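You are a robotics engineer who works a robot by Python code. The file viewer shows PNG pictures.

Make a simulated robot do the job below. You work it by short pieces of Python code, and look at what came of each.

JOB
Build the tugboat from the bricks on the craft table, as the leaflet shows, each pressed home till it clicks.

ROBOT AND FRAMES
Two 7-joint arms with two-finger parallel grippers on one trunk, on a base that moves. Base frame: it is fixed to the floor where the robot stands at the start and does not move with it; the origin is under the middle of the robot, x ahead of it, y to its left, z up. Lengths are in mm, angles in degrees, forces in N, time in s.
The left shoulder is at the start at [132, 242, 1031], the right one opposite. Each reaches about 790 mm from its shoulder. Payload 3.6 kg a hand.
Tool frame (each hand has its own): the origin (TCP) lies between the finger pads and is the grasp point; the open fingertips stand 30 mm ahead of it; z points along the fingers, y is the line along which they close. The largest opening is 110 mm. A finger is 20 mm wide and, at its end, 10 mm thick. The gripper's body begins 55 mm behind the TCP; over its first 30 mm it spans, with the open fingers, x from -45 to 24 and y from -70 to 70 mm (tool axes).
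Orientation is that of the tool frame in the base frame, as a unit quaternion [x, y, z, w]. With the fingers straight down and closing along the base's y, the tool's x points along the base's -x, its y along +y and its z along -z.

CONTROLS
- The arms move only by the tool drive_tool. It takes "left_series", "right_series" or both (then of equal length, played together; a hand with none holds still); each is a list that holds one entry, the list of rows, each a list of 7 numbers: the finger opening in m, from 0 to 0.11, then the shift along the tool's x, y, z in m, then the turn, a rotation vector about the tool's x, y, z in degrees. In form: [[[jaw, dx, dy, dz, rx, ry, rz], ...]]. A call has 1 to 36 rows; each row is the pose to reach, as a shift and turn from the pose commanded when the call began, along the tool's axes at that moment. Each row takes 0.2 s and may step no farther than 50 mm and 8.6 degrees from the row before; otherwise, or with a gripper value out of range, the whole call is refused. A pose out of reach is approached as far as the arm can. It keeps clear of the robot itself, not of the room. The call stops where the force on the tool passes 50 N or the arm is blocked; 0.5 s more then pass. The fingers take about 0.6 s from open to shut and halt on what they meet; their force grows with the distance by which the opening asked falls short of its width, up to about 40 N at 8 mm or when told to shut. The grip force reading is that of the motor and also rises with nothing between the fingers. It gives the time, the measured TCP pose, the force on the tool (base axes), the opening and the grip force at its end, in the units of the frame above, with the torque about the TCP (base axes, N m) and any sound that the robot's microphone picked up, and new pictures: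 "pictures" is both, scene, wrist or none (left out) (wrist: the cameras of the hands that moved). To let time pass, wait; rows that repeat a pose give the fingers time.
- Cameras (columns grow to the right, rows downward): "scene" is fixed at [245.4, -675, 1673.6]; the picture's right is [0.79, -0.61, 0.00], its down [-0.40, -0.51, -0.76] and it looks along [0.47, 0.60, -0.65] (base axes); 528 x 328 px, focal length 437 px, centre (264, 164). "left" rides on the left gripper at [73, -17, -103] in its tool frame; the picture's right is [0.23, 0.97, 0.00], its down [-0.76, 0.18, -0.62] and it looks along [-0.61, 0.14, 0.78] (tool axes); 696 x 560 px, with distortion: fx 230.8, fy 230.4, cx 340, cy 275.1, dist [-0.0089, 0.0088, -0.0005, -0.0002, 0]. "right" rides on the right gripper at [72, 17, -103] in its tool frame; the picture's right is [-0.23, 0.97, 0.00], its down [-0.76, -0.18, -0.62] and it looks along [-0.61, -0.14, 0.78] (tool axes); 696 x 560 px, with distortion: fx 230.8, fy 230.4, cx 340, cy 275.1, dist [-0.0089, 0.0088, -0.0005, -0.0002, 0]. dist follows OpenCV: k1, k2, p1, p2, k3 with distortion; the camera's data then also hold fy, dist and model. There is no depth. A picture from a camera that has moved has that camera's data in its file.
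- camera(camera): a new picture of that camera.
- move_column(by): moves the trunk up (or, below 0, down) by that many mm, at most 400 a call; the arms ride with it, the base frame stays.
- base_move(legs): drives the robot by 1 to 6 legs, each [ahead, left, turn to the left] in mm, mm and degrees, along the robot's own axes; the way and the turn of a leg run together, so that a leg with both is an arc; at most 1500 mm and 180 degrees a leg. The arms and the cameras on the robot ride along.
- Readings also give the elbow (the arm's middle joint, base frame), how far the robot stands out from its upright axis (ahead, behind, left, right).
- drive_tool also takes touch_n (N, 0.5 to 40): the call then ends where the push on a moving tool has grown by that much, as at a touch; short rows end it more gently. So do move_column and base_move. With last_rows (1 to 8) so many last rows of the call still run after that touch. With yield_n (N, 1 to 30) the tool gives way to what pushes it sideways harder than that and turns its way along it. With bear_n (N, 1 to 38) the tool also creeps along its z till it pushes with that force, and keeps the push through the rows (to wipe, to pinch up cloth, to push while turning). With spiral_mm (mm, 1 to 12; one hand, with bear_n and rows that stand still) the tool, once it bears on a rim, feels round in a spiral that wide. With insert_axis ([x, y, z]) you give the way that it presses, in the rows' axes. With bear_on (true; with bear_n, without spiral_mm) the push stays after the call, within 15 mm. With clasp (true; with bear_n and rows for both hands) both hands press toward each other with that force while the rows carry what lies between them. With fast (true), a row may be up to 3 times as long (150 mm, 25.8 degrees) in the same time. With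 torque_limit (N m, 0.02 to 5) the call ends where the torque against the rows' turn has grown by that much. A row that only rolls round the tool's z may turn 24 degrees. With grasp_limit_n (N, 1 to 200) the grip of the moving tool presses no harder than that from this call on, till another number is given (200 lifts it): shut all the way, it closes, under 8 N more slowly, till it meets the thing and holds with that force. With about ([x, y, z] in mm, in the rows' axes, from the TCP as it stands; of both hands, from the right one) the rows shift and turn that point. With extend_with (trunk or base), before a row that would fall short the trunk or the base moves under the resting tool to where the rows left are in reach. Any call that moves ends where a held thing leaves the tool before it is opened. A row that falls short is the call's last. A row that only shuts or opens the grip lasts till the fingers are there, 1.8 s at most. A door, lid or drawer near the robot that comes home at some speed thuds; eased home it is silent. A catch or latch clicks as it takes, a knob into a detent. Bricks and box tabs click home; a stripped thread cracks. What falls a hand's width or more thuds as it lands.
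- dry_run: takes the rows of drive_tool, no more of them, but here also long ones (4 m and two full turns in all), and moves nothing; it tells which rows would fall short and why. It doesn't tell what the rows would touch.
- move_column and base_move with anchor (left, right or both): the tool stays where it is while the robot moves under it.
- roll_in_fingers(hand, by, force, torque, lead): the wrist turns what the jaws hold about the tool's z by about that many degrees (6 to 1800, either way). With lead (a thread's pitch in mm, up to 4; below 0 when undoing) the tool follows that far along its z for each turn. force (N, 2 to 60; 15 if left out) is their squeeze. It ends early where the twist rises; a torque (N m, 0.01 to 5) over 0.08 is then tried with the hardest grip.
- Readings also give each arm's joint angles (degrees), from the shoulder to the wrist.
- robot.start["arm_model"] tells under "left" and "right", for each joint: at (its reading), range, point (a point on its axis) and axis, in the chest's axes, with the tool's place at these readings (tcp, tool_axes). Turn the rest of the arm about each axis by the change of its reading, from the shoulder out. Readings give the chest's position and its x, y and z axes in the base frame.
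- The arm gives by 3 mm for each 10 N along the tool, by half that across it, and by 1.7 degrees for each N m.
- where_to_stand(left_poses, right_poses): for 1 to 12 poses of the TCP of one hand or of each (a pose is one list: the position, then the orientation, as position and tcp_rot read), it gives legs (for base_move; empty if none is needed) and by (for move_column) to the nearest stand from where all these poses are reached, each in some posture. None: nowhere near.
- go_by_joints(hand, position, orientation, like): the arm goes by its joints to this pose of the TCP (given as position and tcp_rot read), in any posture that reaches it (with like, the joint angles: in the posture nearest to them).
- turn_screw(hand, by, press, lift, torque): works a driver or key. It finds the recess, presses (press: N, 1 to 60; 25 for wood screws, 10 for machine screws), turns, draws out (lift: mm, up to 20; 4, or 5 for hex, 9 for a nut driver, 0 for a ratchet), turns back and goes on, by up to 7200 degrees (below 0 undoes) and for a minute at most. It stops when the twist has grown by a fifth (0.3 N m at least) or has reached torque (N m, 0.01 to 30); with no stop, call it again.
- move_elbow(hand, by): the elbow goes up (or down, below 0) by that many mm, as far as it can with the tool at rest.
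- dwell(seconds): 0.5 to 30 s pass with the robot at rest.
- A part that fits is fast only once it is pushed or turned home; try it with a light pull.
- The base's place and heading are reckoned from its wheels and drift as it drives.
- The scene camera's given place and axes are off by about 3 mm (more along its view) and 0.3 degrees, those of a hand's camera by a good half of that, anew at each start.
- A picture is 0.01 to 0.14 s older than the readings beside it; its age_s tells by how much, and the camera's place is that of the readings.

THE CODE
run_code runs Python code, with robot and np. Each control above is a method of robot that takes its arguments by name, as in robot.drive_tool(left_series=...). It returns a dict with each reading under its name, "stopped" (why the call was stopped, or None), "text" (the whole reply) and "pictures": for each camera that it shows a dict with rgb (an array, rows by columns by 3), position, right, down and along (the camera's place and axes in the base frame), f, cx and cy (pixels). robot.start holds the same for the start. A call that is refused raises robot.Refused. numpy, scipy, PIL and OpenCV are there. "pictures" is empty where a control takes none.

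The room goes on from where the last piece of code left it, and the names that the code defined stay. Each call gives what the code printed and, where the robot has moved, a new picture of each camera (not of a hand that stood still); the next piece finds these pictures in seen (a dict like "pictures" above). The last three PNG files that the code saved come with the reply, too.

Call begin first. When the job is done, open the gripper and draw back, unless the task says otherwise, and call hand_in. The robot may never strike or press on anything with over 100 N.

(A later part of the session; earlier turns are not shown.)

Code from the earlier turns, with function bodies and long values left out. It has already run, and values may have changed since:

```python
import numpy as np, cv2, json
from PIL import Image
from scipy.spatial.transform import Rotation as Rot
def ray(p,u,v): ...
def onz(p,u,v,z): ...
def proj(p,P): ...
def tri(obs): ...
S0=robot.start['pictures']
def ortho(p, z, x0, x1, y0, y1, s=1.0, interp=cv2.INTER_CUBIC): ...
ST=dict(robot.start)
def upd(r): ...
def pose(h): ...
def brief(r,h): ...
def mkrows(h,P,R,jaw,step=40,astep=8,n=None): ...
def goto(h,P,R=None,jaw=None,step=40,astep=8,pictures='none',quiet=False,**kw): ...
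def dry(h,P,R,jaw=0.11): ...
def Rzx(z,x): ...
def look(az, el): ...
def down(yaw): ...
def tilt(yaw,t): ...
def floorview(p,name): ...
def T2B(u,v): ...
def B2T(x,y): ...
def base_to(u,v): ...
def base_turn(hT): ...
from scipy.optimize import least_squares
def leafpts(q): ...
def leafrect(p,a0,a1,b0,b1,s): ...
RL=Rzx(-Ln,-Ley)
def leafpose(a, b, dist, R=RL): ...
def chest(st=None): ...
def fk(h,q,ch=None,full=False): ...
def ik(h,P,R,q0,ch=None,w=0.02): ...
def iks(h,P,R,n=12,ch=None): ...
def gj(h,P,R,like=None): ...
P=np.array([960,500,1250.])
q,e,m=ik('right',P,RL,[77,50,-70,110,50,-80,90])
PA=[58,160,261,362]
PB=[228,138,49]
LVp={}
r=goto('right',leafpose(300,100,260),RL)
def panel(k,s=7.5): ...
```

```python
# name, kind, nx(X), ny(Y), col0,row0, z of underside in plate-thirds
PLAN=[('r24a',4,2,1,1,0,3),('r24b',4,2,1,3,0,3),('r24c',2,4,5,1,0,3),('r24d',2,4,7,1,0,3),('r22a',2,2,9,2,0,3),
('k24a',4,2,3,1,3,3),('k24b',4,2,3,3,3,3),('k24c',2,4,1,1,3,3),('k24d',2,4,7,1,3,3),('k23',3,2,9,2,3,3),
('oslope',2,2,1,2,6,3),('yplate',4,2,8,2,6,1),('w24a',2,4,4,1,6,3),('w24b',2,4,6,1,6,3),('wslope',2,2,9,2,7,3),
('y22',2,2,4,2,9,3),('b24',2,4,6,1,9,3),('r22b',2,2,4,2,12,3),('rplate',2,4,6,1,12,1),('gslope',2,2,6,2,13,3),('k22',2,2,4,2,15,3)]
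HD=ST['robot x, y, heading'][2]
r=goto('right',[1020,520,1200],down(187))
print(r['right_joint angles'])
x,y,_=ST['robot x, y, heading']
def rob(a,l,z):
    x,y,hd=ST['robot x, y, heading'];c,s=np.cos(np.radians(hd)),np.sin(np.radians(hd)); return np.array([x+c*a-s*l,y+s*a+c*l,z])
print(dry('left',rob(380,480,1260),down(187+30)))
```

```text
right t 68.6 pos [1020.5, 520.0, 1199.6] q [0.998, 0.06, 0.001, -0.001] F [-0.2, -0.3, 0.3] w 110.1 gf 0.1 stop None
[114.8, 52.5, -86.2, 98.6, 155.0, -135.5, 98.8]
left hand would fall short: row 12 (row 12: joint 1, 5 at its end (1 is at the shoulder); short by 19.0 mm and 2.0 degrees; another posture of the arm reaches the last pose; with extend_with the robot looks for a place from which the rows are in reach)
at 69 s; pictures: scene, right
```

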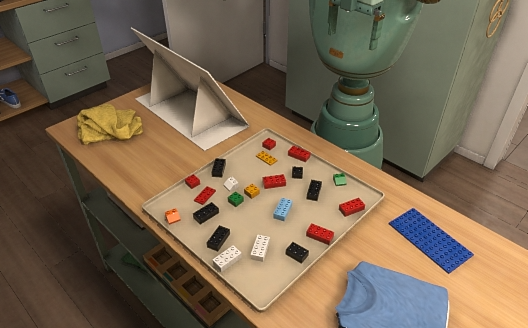

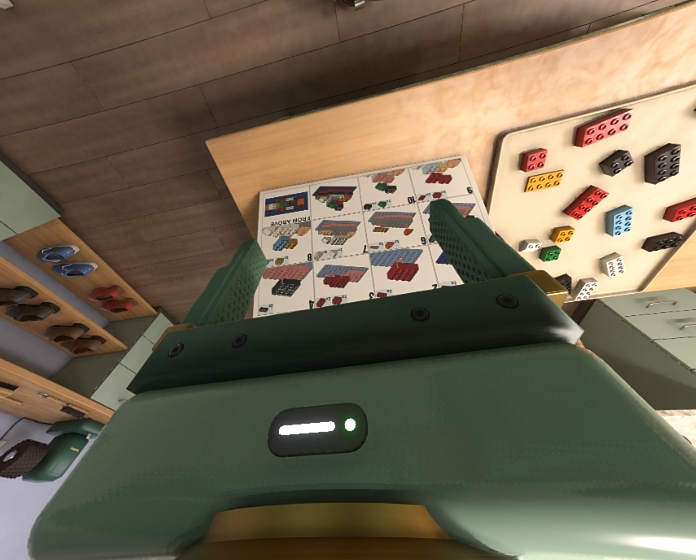

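```python
ch0=chest(robot.start)
# robot-frame study, yaw 0 = camera toward the robot
for P in ([430,10,840],[450,-240,840],[600,-240,840],[500,-500,840],[700,-240,840],[430,10,1000]):
    for br,q0 in (('A',[100,40,-70,100,-100,115,-140]),('B',[100,40,-70,100,140,-125,100])):
        q,e,m=ik('right',np.array(P,float),down(0),q0,ch0,w=0.1)
        print(P,br,q.round(),round(e,1),fk('right',q,ch0,True)[2][3].round())
q,e,m=ik('right',np.array([430,10,840.]),down(20),[100,40,-70,100,-100,115,-140],ch0,w=0.1);print(q.round())
```

```text
[430, 10, 840] A [ 120.   11. -102.  111. -110.   92. -110.] 0.0 [ 439. -273. 1089.]
[430, 10, 840] B [117.  11. -98. 111. 125. -97. 127.] 0.0 [ 441. -276. 1073.]
[450, -240, 840] A [ 119.   59. -103.  128. -119.  101. -143.] 0.0 [ 316. -495. 1060.]
[450, -240, 840] B [ 110.   60.  -92.  128.  125. -108.  103.] 0.0 [ 316. -496. 1034.]
[600, -240, 840] A [ 121.   41. -109.   89. -109.   95. -163.] 0.0 [ 382. -425. 1077.]
[600, -240, 840] B [ 106.   42.  -87.   89.  125. -112.   84.] 0.0 [ 383. -431. 1022.]
[500, -500, 840] A [ 154.   75. -147.  104. -116.   88. -172.] 48.6 [ 219. -539. 1084.]
[500, -500, 840] B [  92.   80.  -72.   95.  125. -114.   52.] 0.0 [ 214. -544. 1016.]
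[700, -240, 840] A [ 124.   24. -124.   61.  -90.   84. -172.] 18.9 [ 421. -347. 1095.]
[700, -240, 840] B [ 101.   23.  -73.   51.  117. -120.   66.] 0.0 [ 429. -339. 1003.]
[430, 10, 1000] A [ 135.   12.  -89.  102.  -99.  111. -125.] 0.0 [ 409. -278. 1172.]
[430, 10, 1000] B [ 136.   12.  -89.  102.  153. -110.  126.] 0.0 [ 408. -278. 1174.]
[ 122.   11. -103.  111. -108.   90. -129.]
at 69 s; pictures: none, as the robot has not moved
```

```python
rp=seen['right']
e1=onz(rp,205,140,803);e2=onz(rp,690,2,803);print(e1,e2,B2T(*e1[:2]),B2T(*e2[:2]),np.degrees(np.arctan2(-(e2-e1)[0],(e2-e1)[1]))%180)
print('wheel',B2T(*onz(rp,352,8,40)[:2]),B2T(*ST['robot x, y, heading'][:2]))
r=goto('left',rob(420,450,1200),down(187))
r=base_to(1540,-450)
r=goto('right',rob(430,-200,1150),down(187),pictures='wrist')
```

```text
[1052.21328011  773.97702829  803.        ] [1126.12271691   25.95026257  803.        ] [1140.92130778  635.99669545] [1120.49533325 -115.3949645 ] 5.64284407013173
wheel [1370.24641978  275.72956668] [1539.59052031  100.93403675]
left t 70.1 pos [1148.9, -202.4, 1199.9] q [0.998, 0.061, -0.001, 0.0] F [0.0, 0.3, -0.5] w 110.1 gf 0.1 stop None
None [1581.1, -255.9, -173.4] [518.0, 309.0, 597.0, 540.0]
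right t 75.1 pos [1131.3, -108.2, 1150.8] q [0.998, 0.061, 0.0, -0.002] F [0.4, -0.3, 1.1] w 110.1 gf 0.0 stop None
at 75 s; pictures: scene, right, left
```

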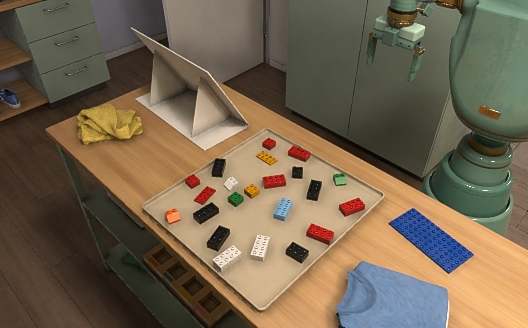

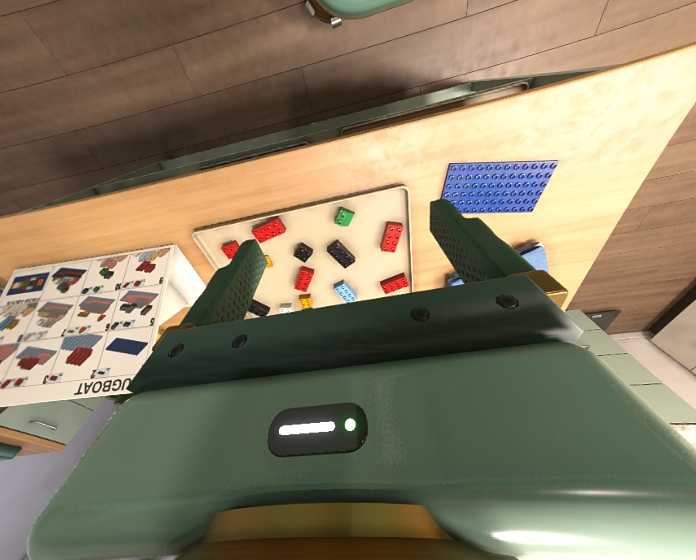

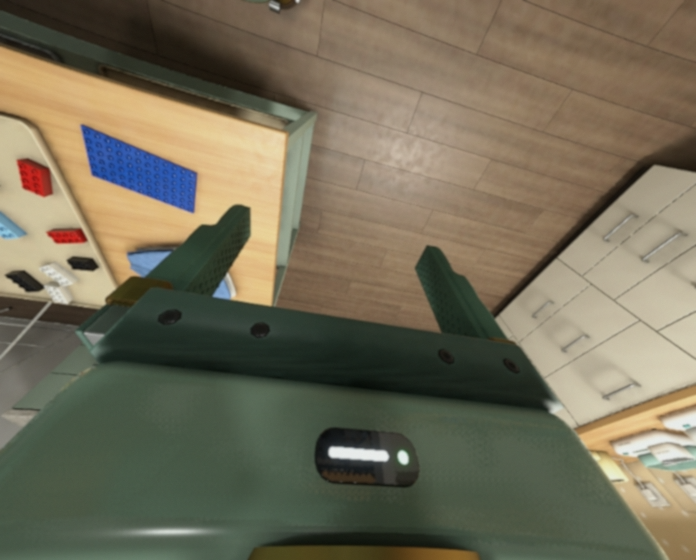

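```python
rp=seen['right']
def torob(P,st=None):
    x,y,hd=(st or ST)['robot x, y, heading'];c,s=np.cos(np.radians(hd)),np.sin(np.radians(hd));d=np.asarray(P)[:2]-[x,y]; return np.array([c*d[0]+s*d[1],-s*d[0]+c*d[1],P[2]])
for z in(0,100,200,300):
    print(z,[torob(onz(rp,u,v,z)).round() for u,v in((337,25),(355,18),(390,9),(412,0))],[torob(onz(S0['right'],u,v,z),robot.start).round() for u,v in((324,44),(340,37),(380,26),(425,8))])
print('edge',torob(onz(rp,690,46,803)),torob(onz(rp,5,216,803)))
print('plate',[torob(onz(rp,u,v,809)).round() for u,v in((449,163),(559,160),(532,211))])
```

```text
0 [array([ 168., -157.,    0.]), array([166., -89.,   0.]), array([173.,  38.,   0.]), array([170., 115.,   0.])] [array([ 174., -164.,    0.]), array([ 171., -107.,    0.]), array([176.,  26.,   0.]), array([171., 168.,   0.])]
100 [array([ 183., -159.,  100.]), array([181., -96., 100.]), array([187.,  20., 100.]), array([185.,  92., 100.])] [array([ 187., -161.,  100.]), array([ 183., -110.,  100.]), array([188.,  11., 100.]), array([184., 140., 100.])]
200 [array([ 198., -161.,  200.]), array([ 196., -104.,  200.]), array([202.,   3., 200.]), array([200.,  68., 200.])] [array([ 199., -159.,  200.]), array([ 196., -113.,  200.]), array([200.,  -4., 200.]), array([196., 112., 200.])]
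300 [array([ 213., -163.,  300.]), array([ 211., -111.,  300.]), array([217., -15., 300.]), array([215.,  44., 300.])] [array([ 211., -157.,  300.]), array([ 208., -116.,  300.]), array([212., -19., 300.]), array([208.,  84., 300.])]
edge [424.04325815 283.80766176 803.        ] [ 407.84861975 -900.93526867  803.        ]
plate [array([496., -18., 809.]), array([534., 169., 809.]), array([625., 151., 809.])]
at 75 s; pictures: none, as the robot has not moved
```

```python
r=upd(robot.base_move(legs=[[125,-40,0]])); print(r['stopped'],r['robot x, y, heading'],r['stands out'])
r=goto('right',rob(470,-150,1200),down(187+45))
r=upd(robot.move_column(by=-190)); print(r['text'])
```

```text
None [1453.0, -228.6, -173.5] [486.0, 308.0, 598.0, 508.0]
right t 78.8 pos [970.2, -132.6, 1200.4] q [0.898, 0.439, 0.001, -0.001] F [-0.6, 0.6, -0.4] w 110.1 gf 0.0 stop None
clock: 81.8
left_position: [1088.2, -723.4, 1006.3]
left_tcp_rot: [0.998, 0.062, 0.001, 0.002]
left_contact_force: [-0.6, -0.4, 0.9]
left_torque: [0.01, 0.01, 0.03]
left_gripper_width: 110.1
left_gripper_force: 0.1
left_joint angles: [170.5, 82.8, -127.9, 110.4, 162.7, -144.1, 85.5]
left_elbow: [1343.8, -792.5, 1085.2]
right_position: [969.7, -133.1, 1011.1]
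right_tcp_rot: [0.899, 0.438, -0.001, -0.002]
right_contact_force: [-0.1, -0.3, -0.7]
right_torque: [0.01, -0.01, 0.01]
right_gripper_width: 110.1
right_gripper_force: 0.1
right_joint angles: [138.6, 38.7, -97.2, 111.0, 154.6, -114.3, 63.9]
right_elbow: [1054.8, 140.1, 1169.5]
trunk travel left (down, up): [-157.0, 606.0]
robot x, y, heading: [1453.3, -228.6, -173.5]
stands out: [527.0, 308.0, 614.0, 478.0]
chest position: [1346.1, -242.9, 1046.0]
chest axes: [[-0.9474, -0.1092, -0.3008], [0.1146, -0.9934, -0.0003], [-0.2988, -0.0347, 0.9537]]
at 82 s; pictures: scene, right, left
```

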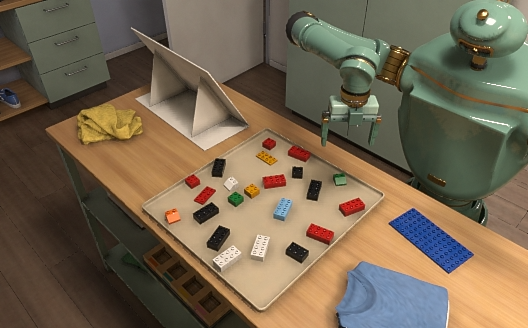

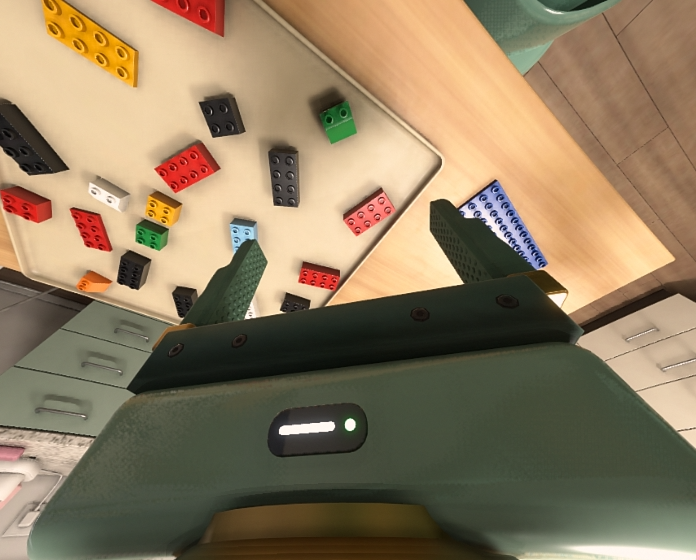

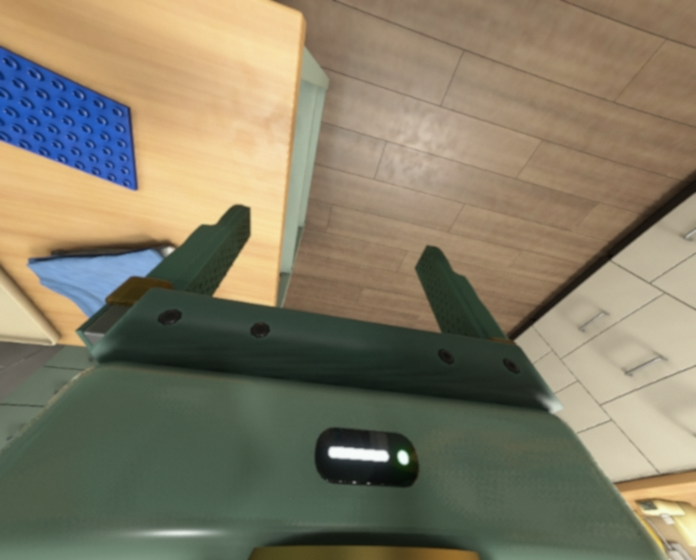

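```python
r=goto('left',rob(500,470,980),down(187)); print(r['left_joint angles'])
PC=rob(435,106,808); print(PC)
def snap():
    r=upd(robot.camera(camera='right')); p=dict(r['pictures']['right']); p['tcp']=np.array(ST['right_position']);p['q']=np.array(ST['right_tcp_rot']);p['w']=ST['right_gripper_width']; return p
CAL=[]
for yaw,z,off in [(225,950,(0,0)),(180,950,(0,0)),(180,880,(0,0)),(225,885,(0,0)),(270,940,(0,0)),(270,880,(0,0)),(270,865,(0,-50)),(270,865,(0,50)),(315,900,(0,0)),(360,930,(0,0)),(360,880,(0,0))]:
    r=goto('right',[PC[0]+off[0],PC[1]+off[1],z],down(yaw),quiet=True)
    print(yaw,r['right_position'],r['right_tcp_rot'],r['right_joint angles'],r['chest position'])
    if r['stopped']: break
    CAL.append(snap())
r=goto('right',[PC[0],PC[1],940],down(270))
Image.fromarray(np.vstack([np.hstack([p['rgb'][:340] for p in CAL[i:i+2]]) for i in range(0,10,2)])).save('c.png')
```

```text
left t 82.9 pos [1009.4, -752.7, 978.1] q [0.998, 0.062, 0.006, -0.001] F [0.0, 0.5, 0.2] w 110.1 gf 0.0 stop None
[146.7, 72.5, -114.9, 92.6, 148.2, -128.7, 65.5]
[1032.89578344 -383.16201469  808.        ]
225 [1035.4, -382.2, 951.4] [0.924, 0.383, -0.001, -0.001] [134.5, -5.4, -97.9, 88.7, 146.6, -97.3, 81.2] [1342.9, -242.0, 1042.6]
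180 [1032.0, -384.2, 949.6] [1.0, 0.002, 0.0, 0.002] [140.8, -7.0, -105.1, 87.6, 151.2, -89.0, 117.9] [1344.5, -243.3, 1043.8]
180 [1032.1, -383.5, 878.8] [1.0, 0.001, 0.0, 0.001] [134.0, -8.4, -109.8, 91.0, 140.8, -80.5, 118.7] [1344.5, -243.1, 1043.8]
225 [1034.0, -384.4, 885.4] [0.924, 0.383, 0.003, 0.002] [126.0, -5.9, -101.0, 90.8, 136.5, -92.5, 82.0] [1344.4, -243.3, 1043.7]
270 [1033.0, -383.2, 940.4] [0.708, 0.706, 0.001, -0.002] [124.2, -4.9, -89.7, 88.7, 141.3, -108.7, 45.3] [1344.4, -243.2, 1043.7]
270 [1032.9, -381.1, 879.2] [0.71, 0.705, 0.0, -0.002] [117.3, -4.9, -93.4, 91.3, 131.9, -103.7, 45.0] [1344.5, -243.2, 1043.8]
270 [1031.1, -432.4, 866.4] [0.707, 0.708, 0.0, 0.004] [114.5, -14.5, -93.5, 77.7, 130.5, -103.9, 40.8] [1344.4, -243.1, 1043.7]
270 [1033.8, -333.5, 864.7] [0.707, 0.708, -0.003, 0.001] [115.2, 4.0, -94.0, 102.8, 128.2, -102.4, 46.5] [1344.3, -243.5, 1043.5]
315 [1032.0, -384.8, 899.8] [0.38, 0.925, 0.003, -0.001] [112.5, -5.8, -85.2, 89.6, 133.8, -116.4, 5.9] [1344.3, -243.3, 1043.5]
360 [1032.7, -382.2, 929.2] [0.003, 1.0, 0.0, 0.001] [108.0, -6.8, -75.2, 89.2, 138.6, -132.2, -28.6] [1344.2, -243.3, 1043.7]
360 [1035.6, -383.3, 880.4] [-0.001, 1.0, 0.0, -0.005] [100.9, -6.6, -77.6, 91.4, 129.9, -129.9, -30.2] [1344.4, -243.2, 1043.8]
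right t 100.1 pos [1031.3, -384.6, 940.0] q [0.708, 0.706, 0.003, 0.002] F [-1.4, 0.4, 0.8] w 110.1 gf 0.1 stop None
at 100 s; pictures: scene, right, left, c.png
```

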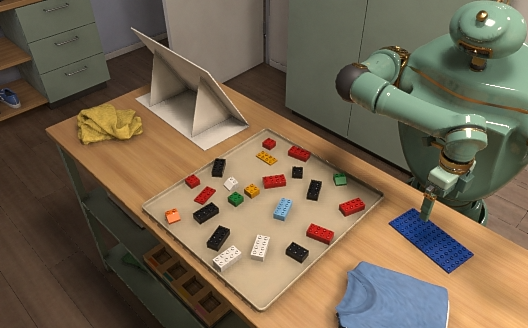

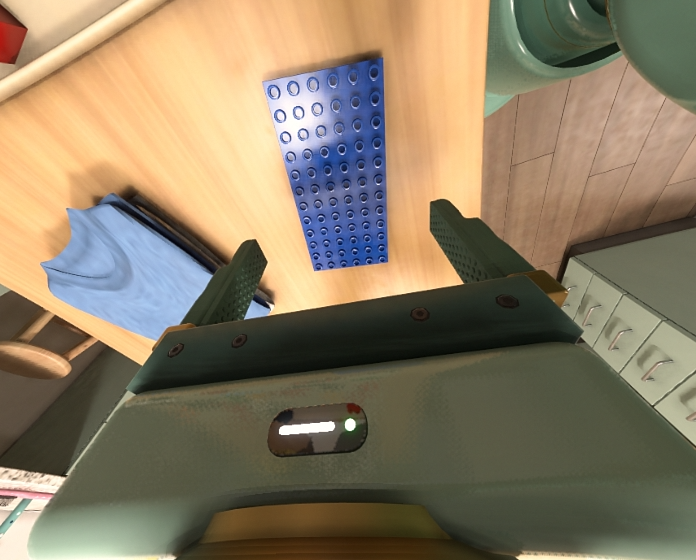

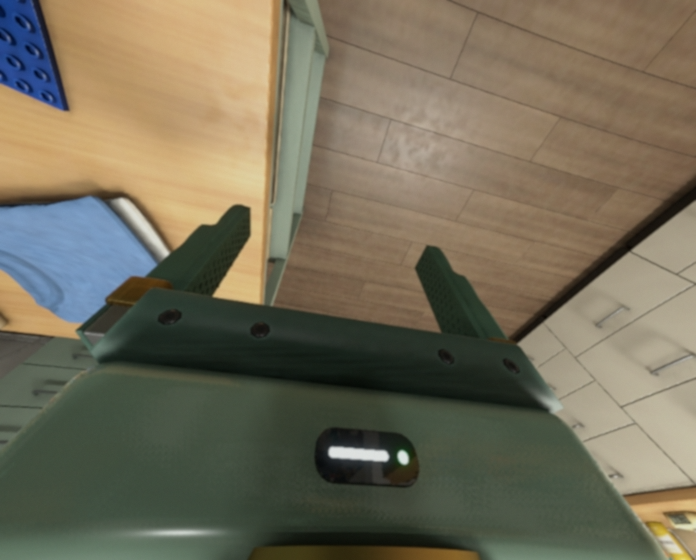

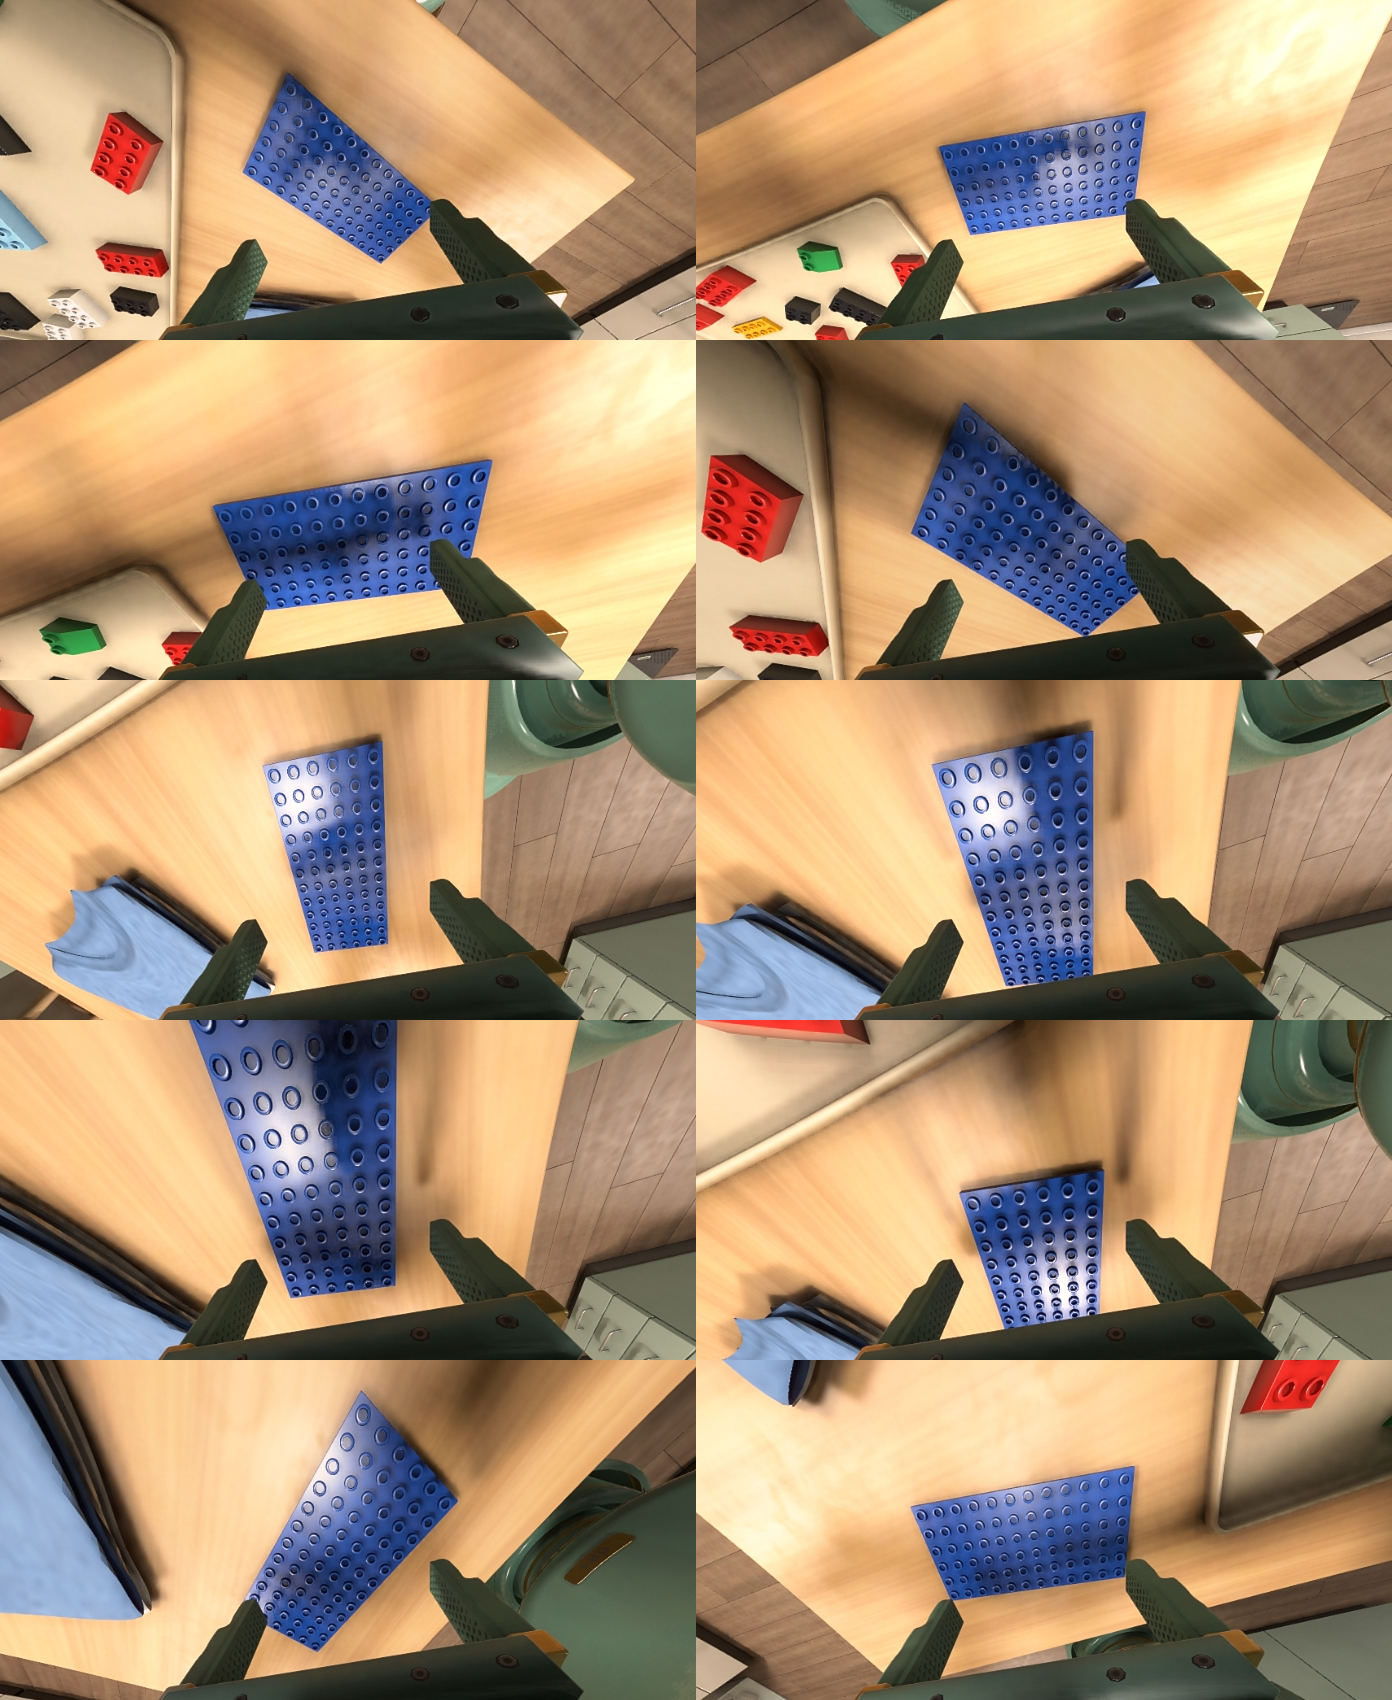

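```python
lib=r'''
from scipy.ndimage import map_coordinates, gaussian_filter1d
def camM(p):
    M=np.stack([p['right'],p['down'],p['along']],1).astype(float); U,_,Vt=np.linalg.svd(M); return U@Vt
def cor(p,d=None):
    d=HE if d is None else d
    M=camM(p); q=dict(p); q['position']=np.array(p['position'])+M@d[:3]; M2=M@cv2.Rodrigues(np.radians(d[3:6]))[0]
    q['right'],q['down'],q['along']=M2.T; return q
class Poly:
    def __init__(s,prof,W,studs):
        # profile in (x,z), counter-clockwise, extruded along y
        n=len(prof); s.V=np.array([[x,y,z] for y in(-W/2,W/2) for x,z in prof],float)
        F=[list(range(n)),list(range(n,2*n))]+[[i,(i+1)%n,n+(i+1)%n,n+i] for i in range(n)]
        c=s.V.mean(0); s.N=[];s.D=[]
        for f in F:
            a,b,d=s.V[f[:3]]; N=np.cross(b-a,d-a);N/=np.linalg.norm(N)
            if N@(a-c)<0:N=-N
            s.N.append(N);s.D.append(N@a)
        s.N=np.array(s.N);s.D=np.array(s.D); E={}
        for k,f in enumerate(F):
            for i in range(len(f)): E.setdefault(tuple(sorted((f[i],f[(i+1)%len(f)]))),[]).append(k)
        s.E=[(a,b,*fs) for (a,b),fs in E.items()]; s.studs=np.array(studs,float).reshape(-1,2); s.h=s.V[:,2].max(); s.c=c
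PITCH=16.0; H3=6.4; GAP=0.2; SH=3.6; SR=4.8; LIP=4.0
def mk(nx,ny,t,slope=0):
    L=nx*PITCH-GAP;W=ny*PITCH-GAP;h=t*H3
    st=[((i-(nx-1)/2)*PITCH,(j-(ny-1)/2)*PITCH) for i in range(nx) for j in range(ny)]
    if slope: # falls toward +x
        return Poly([(-L/2,0),(L/2,0),(L/2,LIP),(0,h),(-L/2,h)],W,[s for s in st if s[0]<0])
    return Poly([(-L/2,0),(L/2,0),(L/2,h),(-L/2,h)],W,st)
def Tm(x,y,z,yaw,rx=0,ry=0):
    T=np.eye(4);T[:3,:3]=cv2.Rodrigues(np.radians([0,0,float(yaw)]))[0]@cv2.Rodrigues(np.radians([float(rx),float(ry),0]))[0];T[:3,3]=x,y,z;return T
def app(T,P): return P@T[:3,:3].T+T[:3,3]
def hits(poly,T,P,C,grow=0.0,studs=True):
    Ti=np.linalg.inv(T);p=app(Ti,P);c=app(Ti,C);d=c-p;d/=np.linalg.norm(d,axis=1)[:,None]
    a=p@poly.N.T-poly.D-grow;b=d@poly.N.T
    with np.errstate(divide='ignore',invalid='ignore'): t=-a/b
    lo=np.where(b<0,t,-1e9).max(1);hi=np.where(b>0,t,1e9).min(1)
    h=(hi>np.maximum(lo,0.3)) if grow>-5 else np.zeros(len(P),bool)
    if studs and len(poly.studs):
        for z in poly.h+np.array([0.6,0.5*SH,SH+0.3]):
            t=(z-p[:,2])/d[:,2];q=p[:,:2]+t[:,None]*d[:,:2]
            h|=(t>0)&(np.linalg.norm(q[:,None]-poly.studs[None],axis=2).min(1)<SR+0.9)
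    return h
_CR=np.array([[-0.2265,0.974,0],[-0.7612,-0.1768,-0.624],[-0.6077,-0.1416,0.7815]]).T
def toolT(p):
    T=np.eye(4);T[:3,:3]=camM(p)@TC.T;T[:3,3]=p['tcp'];return T
def gmask(p):
    m=np.zeros((560,696),np.uint8)
    cv2.fillPoly(m,[np.array([(0,560),(40,500),(122,392),(152,326),(180,320),(520,266),(552,266),(590,332),(696,430),(696,560)])],1)
    q=cor(p);T=toolT(p);w=p['w']/2
    for sg in(-1,1):
        V=np.array([[x,sg*y,z] for x in(-10.5,10.5) for y,z in((w,31),(w+10.5,31),(w,-55),(w+19,-55),(w+16,8))])
        cv2.fillConvexPoly(m,cv2.convexHull(proj(q,app(T,V)).round().astype(np.int32)),1)
    return cv2.dilate(m,np.ones((3,3),np.uint8))
def edgepts(p,poly,T,others=(),crease=False,sp=1.5,mask=None,skip=None):
    q=cor(p);C=q['position'];c=app(np.linalg.inv(T),C);s=poly.N@c-poly.D;out=[]
    for k,(a,b,f,g) in enumerate(poly.E):
        if s[f]<0 and s[g]<0: continue
        sil=(s[f]>0)!=(s[g]>0)
        if not sil and not crease: continue
        A,B=poly.V[a],poly.V[b]
        if skip and skip(A,B,sil): continue
        ua,ub=proj(q,app(T,np.array([A,B])));L=np.linalg.norm(ub-ua)
        if L<6 or L>2000: continue
        t=np.arange(2.5,L-2.4,sp)/L;P=A+t[:,None]*(B-A);W=app(T,P)
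        uv=proj(q,W);tg=proj(q,app(T,P+0.01*(B-A)))-uv;tg/=np.linalg.norm(tg,axis=1)[:,None];n=np.stack([-tg[:,1],tg[:,0]],1)
        if ((uv-proj(q,app(T,poly.c)))*n).sum()<0:n=-n
        ok=(uv[:,0]>5)&(uv[:,0]<690)&(uv[:,1]>5)&(uv[:,1]<550)
        ok&=~hits(poly,T,W,C,-9)
        for po,To in others: ok&=~hits(po,To,W,C,-0.25)
        if mask is not None:
            for dd in(-1.5,1.5):
                w=uv+dd*n;ok&=mask[np.clip(w[:,1].round().astype(int),0,559),np.clip(w[:,0].round().astype(int),0,695)]==0
        if ok.sum(): out.append((P[ok],uv[ok],n[ok],np.full(ok.sum(),float(sil)),np.full(ok.sum(),k)))
    if not out: return None
    return [np.concatenate([o[i] for o in out]) for i in range(5)]
def feat(p,kind):
    im=p['rgb'].astype(np.float32)
    if kind=='blue': return ((im[...,2]-im[...,0])/(im.sum(2)+60)*400)[...,None]
    if kind=='chroma':
        s=im.sum(2,keepdims=True)+60; return np.concatenate([im/s*500,np.log(s)*35],2)
    return im
def findedge(F,uv,n,rg,thr=4):
    o=np.arange(-rg-1,rg+1.01,0.25);tg=np.stack([-n[:,1],n[:,0]],1);S=0
    for dt in(-1,0,1):
        X=uv[:,None]+o[None,:,None]*n[:,None]+dt*tg[:,None]
        S=S+np.stack([map_coordinates(F[...,c],[X[...,1],X[...,0]],order=1,mode='nearest') for c in range(F.shape[2])],-1)/3
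    G=np.linalg.norm(gaussian_filter1d(S,2.6,axis=1,order=1,mode='nearest'),axis=2)*4
    Gw=G*np.exp(-0.5*(o/(rg*1.2))**2); i=np.clip(Gw.argmax(1),1,len(o)-2);r=np.arange(len(uv))
    for _ in range(3): i=np.clip(i+(G[r,i+1]>G[r,i]).astype(int)-(G[r,i-1]>G[r,i]).astype(int),1,len(o)-2)
    a,b,c=G[r,i-1],G[r,i],G[r,i+1];d=o[i]+0.25*np.clip(0.5*(a-c)/(a-2*b+c-1e-9),-1,1)
    return d,(b>thr)&(np.abs(d)<rg+0.3),b
def drawpoly(im,p,poly,T,box,s,col=(0,255,0),studs=True):
    q=cor(p);c=app(np.linalg.inv(T),q['position']);f=poly.N@c-poly.D
    tr=lambda P:(((proj(q,app(T,P))+0.5-box[:2])*s-0.5)*16).round().astype(np.int32)
    for a,b,i,j in poly.E:
        if f[i]>0 or f[j]>0: cv2.polylines(im,[tr(np.linspace(poly.V[a],poly.V[b],8))],False,col,1,cv2.LINE_AA,4)
    if studs:
        t=np.linspace(0,2*np.pi,20)
        for x,y in poly.studs: cv2.polylines(im,[tr(np.stack([x+SR*np.cos(t),y+SR*np.sin(t),0*t+poly.h+SH],1))],True,col,1,cv2.LINE_AA,4)
def crop(p,box,s,gam=1.0):
    x0,y0,x1,y1=box;M=np.array([[s,0,(0.5-x0)*s-0.5],[0,s,(0.5-y0)*s-0.5]],float)
    im=cv2.warpAffine(p['rgb'],M,(int((x1-x0)*s),int((y1-y0)*s)),flags=cv2.INTER_CUBIC)
    return (255*(im/255.)**gam).astype(np.uint8)
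'''
exec(lib)
HE=np.zeros(6)
# nominal camera axes in the tool frame
TC=Rot.from_matrix(np.array([Rot.from_quat(p['q']).as_matrix().T@camM(p) for p in CAL])).mean().as_matrix()
print(TC.T.round(4),np.array([toolT(p)[:3,:3].T@(p['position']-p['tcp']) for p in CAL]).round(2))
c=[onz(CAL[4],u,v-680,808) for u,v in((263,766),(382,740),(388,943),(314,951))]
print(np.round(c,1)); c=np.array(c); d=c[0]+c[1]-c[2]-c[3]
x=np.r_[c.mean(0)[:2],801.6,np.degrees(np.arctan2(d[1],d[0])),np.zeros(6),0,1.0,0,0]; print(x)
PL=mk(12,6,1)
def plT(x): return Tm(*x[:4],x[12],x[13])
for it,rg in enumerate((8,5,3,2,2)):
    HE=x[4:10].copy();obs=[]
    for p in CAL:
        P,uv,n,sil,k=edgepts(p,PL,plT(x),mask=gmask(p),sp=3);d,ok,b=findedge(feat(p,'blue'),uv,n,rg);obs.append((p,P[ok],(uv+d[:,None]*n)[ok],n[ok]))
    def res(x):
        return np.concatenate([((proj(cor(p,x[4:10]),app(plT(x),P*[x[11],x[11],1]))-m)*n).sum(1)+x[10] for p,P,m,n in obs]+[x[12:14]*100])
    s=least_squares(res,x,loss='soft_l1',f_scale=0.3);x=s.x;print(x.round(3),np.sqrt(np.mean(s.fun**2)).round(3),np.median(abs(s.fun)).round(3))
HE=x[4:10].copy();xcal=x.copy()
ims=[]
for p in (CAL[2],CAL[6]):
    b=np.array([170,0,520,320]);im=crop(p,b,2.4);drawpoly(im,p,PL,plT(x),b,2.4);ims.append(im)
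Image.fromarray(np.hstack(ims)).save('c.png')
```

```text
[[-2.270e-01  9.739e-01 -1.000e-04]
 [-7.617e-01 -1.776e-01 -6.231e-01]
 [-6.068e-01 -1.414e-01  7.822e-01]] [[  72.61   16.57 -102.25]
 [  72.48   16.67 -103.39]
 [  72.79   16.69 -103.34]
 [  73.28   15.8  -102.93]
 [  72.69   17.27 -103.07]
 [  73.04   17.25 -104.14]
 [  70.87   17.84 -102.56]
 [  72.66   16.35 -103.23]
 [  71.54   17.35 -103.01]
 [  72.33   17.69 -102.88]
 [  71.81   16.34 -103.41]]
[[ 992.4 -292.9  808. ]
 [1085.6 -299.7  808. ]
 [1070.1 -487.8  808. ]
 [ 976.2 -478.3  808. ]]
[ 1.03107188e+03 -3.89677641e+02  8.01600000e+02  8.51291405e+01
  0.00000000e+00  0.00000000e+00  0.00000000e+00  0.00000000e+00
  0.00000000e+00  0.00000000e+00  0.00000000e+00  1.00000000e+00
  0.00000000e+00  0.00000000e+00]
[ 1.028524e+03 -3.912990e+02  8.072740e+02  8.538700e+01 -2.250000e-01
  5.388000e+00 -5.990000e+00 -2.890000e-01 -1.390000e-01 -2.420000e-01
 -6.230000e-01  9.980000e-01 -0.000000e+00  2.000000e-03] 1.046 0.365
[ 1.028519e+03 -3.913060e+02  8.033150e+02  8.542400e+01 -2.460000e-01
  2.983000e+00 -2.664000e+00 -2.590000e-01 -1.230000e-01 -2.680000e-01
 -6.230000e-01  9.970000e-01 -1.000000e-03  2.000000e-03] 0.9 0.352
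[ 1.02851e+03 -3.91305e+02  8.03052e+02  8.54250e+01 -2.66000e-01
  2.85100e+00 -2.38600e+00 -2.49000e-01 -1.20000e-01 -2.65000e-01
 -6.24000e-01  9.97000e-01 -1.00000e-03  2.00000e-03] 0.868 0.351
[ 1.028421e+03 -3.913620e+02  8.238680e+02  8.530900e+01 -1.630000e-01
  1.667500e+01 -1.748300e+01 -3.000000e-03 -1.950000e-01 -1.580000e-01
 -5.280000e-01  9.920000e-01 -1.000000e-03  1.000000e-03] 0.711 0.293
[ 1.02840e+03 -3.91324e+02  8.30585e+02  8.52600e+01 -1.98000e-01
  2.07170e+01 -2.30180e+01 -6.00000e-02 -2.06000e-01 -1.10000e-01
 -5.98000e-01  9.94000e-01 -1.00000e-03  1.00000e-03] 0.628 0.279
at 100 s; pictures: c.png
```

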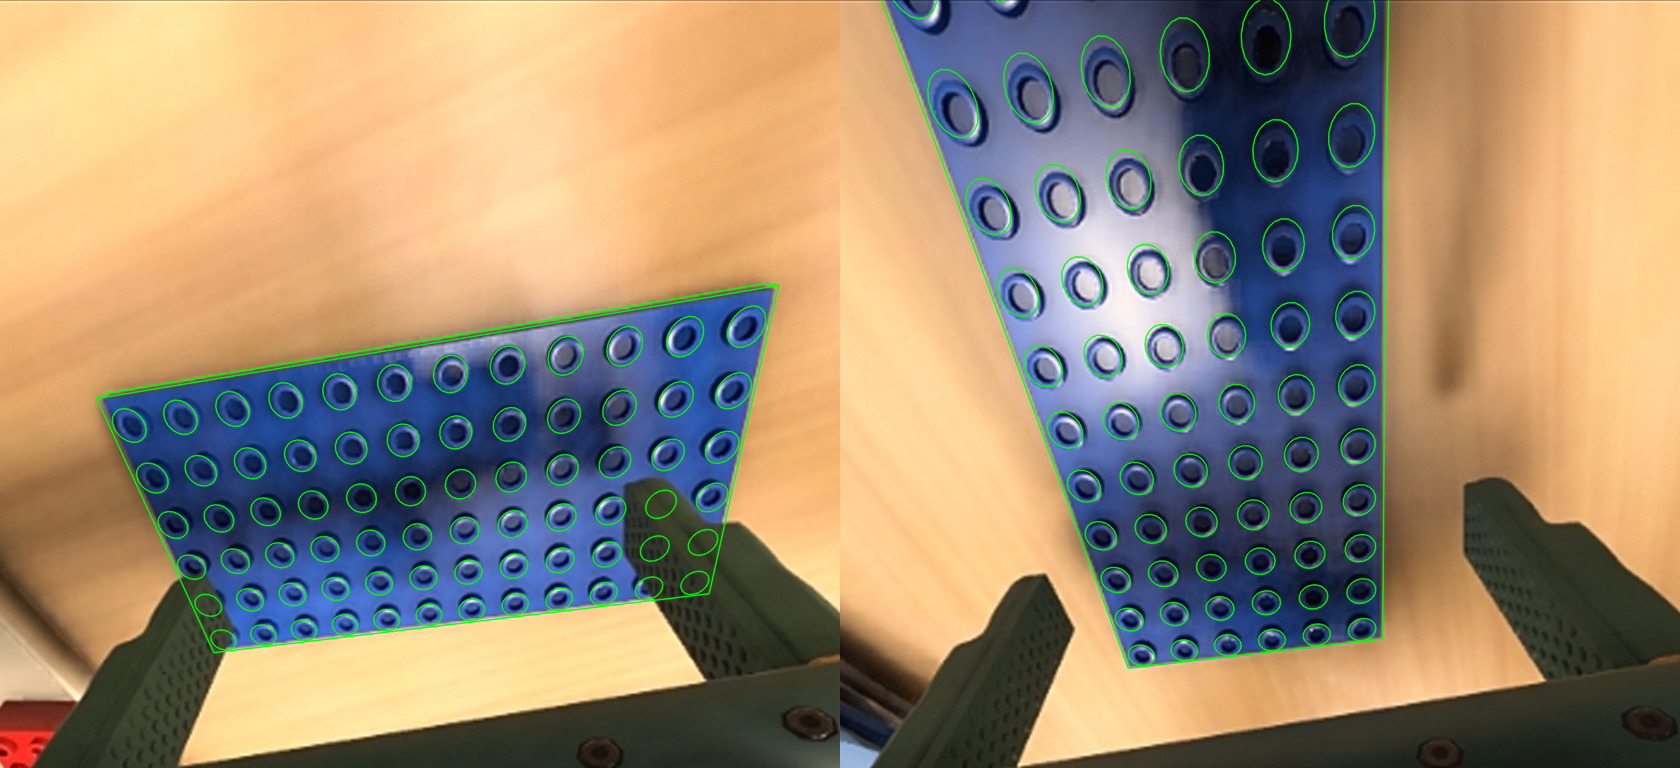

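```python
r=robot.camera(camera='right'); print(r.keys(), r['text'])
for i in range(3):
    r=upd(robot.dwell(seconds=0.5)); p=robot.camera(camera='right')['pictures']['right']
    print(r['right_position'],r['right_tcp_rot'],p['position'],p['along'],p['right'],r['right_joint angles'])
for i in range(8):
    r=upd(robot.drive_tool(right_series=[[[0.11,0,0,0.002*(-1)**i,0,0,0]]],pictures='wrist')); p=r['pictures']['right']
    p2=robot.camera(camera='right')['pictures']['right']
    print(r['right_position'],r['right_tcp_rot'],p['position'],p2['position'],p['along'],(fk('right',r['right_joint angles'])[0]).round(1))
```

```text
dict_keys(['stopped', 'text', 'taken', 'pictures']) taken
[1031.1, -384.5, 939.8] [0.707, 0.707, 0.003, 0.002] [1048.6 -310.6 1043.3] [-0.1374 -0.6061 -0.7834] [ 0.9734 -0.2289  0.0064] [124.6, -5.1, -90.2, 87.8, 141.8, -108.0, 43.9]
[1031.0, -384.5, 939.7] [0.707, 0.707, 0.003, 0.002] [1048.5 -310.6 1043.3] [-0.1369 -0.6061 -0.7834] [ 0.9736 -0.2284  0.0066] [124.6, -5.1, -90.2, 87.8, 141.8, -108.0, 43.9]
[1031.0, -384.5, 939.7] [0.707, 0.707, 0.003, 0.002] [1048.5 -310.6 1043.3] [-0.1369 -0.6061 -0.7834] [ 0.9736 -0.2283  0.0065] [124.6, -5.1, -90.2, 87.8, 141.8, -108.0, 43.9]
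[1031.5, -384.0, 938.8] [0.707, 0.707, 0.003, 0.002] [1047.4 -311.3 1040.5] [1047.4 -311.3 1040.5] [-0.1373 -0.6064 -0.7833] [1031.7 -383.9  938.4]
[1029.9, -383.9, 941.2] [0.706, 0.708, 0.003, 0.002] [1046.7 -310.6 1043.1] [1046.7 -310.6 1043.1] [-0.1358 -0.6056 -0.7841] [1032.  -383.4  940.1]
[1031.2, -384.8, 937.2] [0.707, 0.707, 0.003, 0.002] [1048.1 -312.4 1039.9] [1048.1 -312.4 1039.9] [-0.1376 -0.6051 -0.7842] [1031.8 -384.6  938.4]
[1031.3, -384.0, 938.2] [0.706, 0.708, 0.003, 0.002] [1046.6 -310.3 1042.6] [1046.6 -310.3 1042.6] [-0.1379 -0.6063 -0.7832] [1032.1 -384.   940.1]
[1031.7, -384.0, 938.2] [0.707, 0.707, 0.003, 0.002] [1048.7 -311.8 1040.8] [1048.7 -311.8 1040.8] [-0.1373 -0.6052 -0.7841] [1032.8 -383.9  938.7]
[1031.4, -383.5, 940.2] [0.706, 0.708, 0.003, 0.002] [1048.  -312.  1042.2] [1048.  -312.  1042.2] [-0.1367 -0.6053 -0.7842] [1032.2 -383.9  940.6]
[1032.4, -384.3, 937.5] [0.707, 0.707, 0.003, 0.002] [1048.7 -311.6 1041.6] [1048.7 -311.6 1041.6] [-0.1358 -0.6056 -0.7841] [1032.8 -383.9  938.7]
[1031.4, -383.5, 940.6] [0.706, 0.708, 0.003, 0.002] [1047.6 -310.4 1043.1] [1047.6 -310.4 1043.1] [-0.135  -0.6067 -0.7834] [1032.7 -383.8  940.5]
at 106 s; pictures: scene
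```

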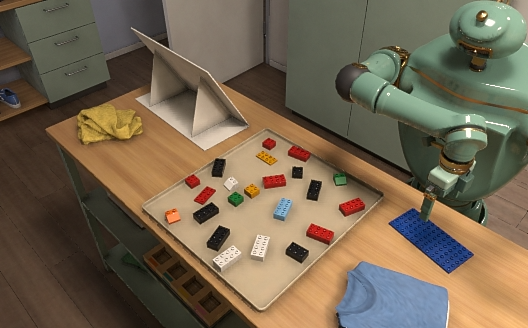

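```python
CO=np.array([72.4,16.9,-103.1])
def fuse(p):
    if p.get('fused'): return p
    R=camM(p)@TC.T; t=0.5*(p['tcp']+np.array(p['position'])-R@CO); p['tcp']=t;p['position']=t+R@CO;p['fused']=True;return p
CAL=[fuse(p) for p in CAL]
def snap():
    r=upd(robot.dwell(seconds=0.5)); p=dict(robot.camera(camera='right')['pictures']['right']); p['tcp']=np.array(ST['right_position']);p['q']=np.array(ST['right_tcp_rot']);p['w']=ST['right_gripper_width']; return fuse(p)
_feat=feat
def feat(p,kind):
    if kind=='lin': return 255*(p['rgb'].astype(np.float32)/255)**2.2
    if kind=='br': im=p['rgb'].astype(np.float32); return (im[...,2]-im[...,0])[...,None]
    return _feat(p,kind)
N=len(CAL);zc=TC.T@[0,0,1]
def calib(kind):
    global HE
    x=np.r_[1028.5,-391.3,800,85.3,np.zeros(6),0,1.0,0,0,6.4,np.zeros(6*N)]
    for it,rg in enumerate((6,3,2,2)):
        obs=[]
        for k,p in enumerate(CAL):
            HE=x[4:10]+x[15+6*k:21+6*k]
            T=plT(x)
            P,uv,n,sil,_=edgepts(p,PL,T,mask=gmask(p),sp=3)
            Pm=P*[x[11],x[11],1];Pm[:,2]=6.4+(P[:,2]/6.4-1)*x[14]; uv=proj(cor(p),app(T,Pm))
            d,ok,b=findedge(feat(p,kind),uv,n,rg);obs.append((p,P[ok],(uv+d[:,None]*n)[ok],n[ok]))
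        def res(x):
            o=[]
            for k,(p,P,m,n) in enumerate(obs):
                Pm=P*[x[11],x[11],1];Pm[:,2]=6.4+(P[:,2]/6.4-1)*x[14]
                o.append(((proj(cor(p,x[4:10]+x[15+6*k:21+6*k]),app(plT(x),Pm))-m)*n).sum(1)+x[10])
            o=np.concatenate(o); o=np.sign(o)*np.sqrt(2*0.3**2*(np.sqrt(1+(o/0.3)**2)-1))
            return np.r_[o/0.5,x[12:14]/0.1,(x[4:7]@zc)*10,x[4:7]/2,x[7:10]/0.2,(x[15:].reshape(-1,6)/[.4,.4,.4,.07,.07,.07]).ravel()]
        s=least_squares(res,x);x=s.x
    n=sum(len(o[1]) for o in obs);sd=np.sqrt(np.diag(np.linalg.inv(s.jac.T@s.jac)))
    print(kind,x[:15].round(3),'rms',np.sqrt(np.mean(s.fun[:n]**2)).round(3)*0.5,'\n   sd',sd[:15].round(3),'\n   nuis',x[15:].reshape(-1,6).std(0).round(2));return x
np.set_printoptions(suppress=True,linewidth=170)
XS={k:calib(k) for k in('blue','br','rgb','lin')}
```

```text
blue [1028.451 -391.592  797.453   85.185   -0.665    1.048    0.835   -0.046   -0.111    0.018   -0.353    1.003    0.1     -0.004    0.644] rms 0.1395 
   sd [0.177 0.187 0.741 0.177 0.37  0.337 0.276 0.08  0.12  0.144 0.075 0.004 0.062 0.061 0.826] 
   nuis [0.41 0.33 0.3  0.04 0.04 0.05]
br [1028.443 -391.683  797.345   85.157   -0.814    1.183    0.942    0.022   -0.075    0.033   -0.052    1.002    0.067   -0.003   -0.033] rms 0.093 
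   sd [0.177 0.187 0.739 0.176 0.366 0.334 0.273 0.079 0.12  0.144 0.073 0.004 0.061 0.06  0.818] 
   nuis [0.4  0.34 0.3  0.04 0.04 0.05]
rgb [1028.404 -391.666  798.051   85.192   -0.835    1.247    0.993   -0.027   -0.073    0.025    0.084    0.997    0.032    0.008    2.44 ] rms 0.216 
   sd [0.177 0.187 0.739 0.176 0.372 0.337 0.275 0.08  0.121 0.144 0.077 0.004 0.064 0.061 0.834] 
   nuis [0.34 0.39 0.31 0.04 0.06 0.06]
lin [1028.436 -391.716  798.101   85.176   -0.938    1.256    1.001   -0.021   -0.048    0.041    0.251    0.997    0.018    0.02     2.103] rms 0.2255 
   sd [0.177 0.187 0.739 0.176 0.374 0.337 0.275 0.081 0.121 0.144 0.076 0.004 0.063 0.061 0.833] 
   nuis [0.34 0.38 0.35 0.04 0.06 0.06]
at 106 s; pictures: none, as the robot has not moved
```

```python
HE=XS['br'][4:10].copy(); HE[3:]=[0,-0.07,0.03]
PLT=np.array([1028.44,-391.68,797.35,85.16])
Image.fromarray(crop(CAL[7],(240,120,440,300),6,0.6)).save('c.png')
SV=[]
for P,yaw in (([960,-130,950],225),([960,30,950],187),([850,-30,950],187),([850,-170,950],187)):
    r=goto('right',P,down(yaw)); SV.append(snap())
def orthoimg(p,z,x0,x1,y0,y1,s,grid=50):
    o=ortho(cor(p),z,x0,x1,y0,y1,s).copy()
    for x in range(int(np.ceil(x0/grid))*grid,int(x1),grid):
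        y=int((x1-x)*s); cv2.line(o,(0,y),(12,y),(255,0,255),1); cv2.putText(o,str(x),(14,y+4),0,.45,(255,0,255),1)
    for yy in range(int(np.ceil(y0/grid))*grid,int(y1),grid):
        x=int((y1-yy)*s); cv2.line(o,(x,0),(x,12),(255,0,255),1); cv2.putText(o,str(yy),(x-12,26),0,.45,(255,0,255),1)
    return o
Image.fromarray(np.vstack([np.hstack([p['rgb'][:340] for p in SV[i:i+2]]) for i in (0,2)])).save('s.png')
Image.fromarray(orthoimg(SV[1],820,520,1100,-300,260,2)).save('o.png')
```

```text
right t 107.7 pos [961.0, -129.1, 949.3] q [0.924, 0.383, -0.002, 0.003] F [0.8, -0.4, -0.7] w 110.1 gf 0.1 stop None
right t 109.8 pos [959.6, 29.8, 951.8] q [0.998, 0.06, -0.002, 0.002] F [-0.5, -0.2, 0.1] w 110.1 gf 0.0 stop None
right t 111.6 pos [849.8, -29.7, 949.2] q [0.998, 0.061, 0.002, 0.0] F [0.5, -0.2, 0.3] w 110.1 gf 0.0 stop None
right t 113.4 pos [850.7, -170.3, 950.3] q [0.998, 0.059, -0.001, -0.001] F [0.4, 0.3, -0.7] w 110.1 gf 0.0 stop None
at 114 s; pictures: scene, right, c.png, s.png, o.png
```

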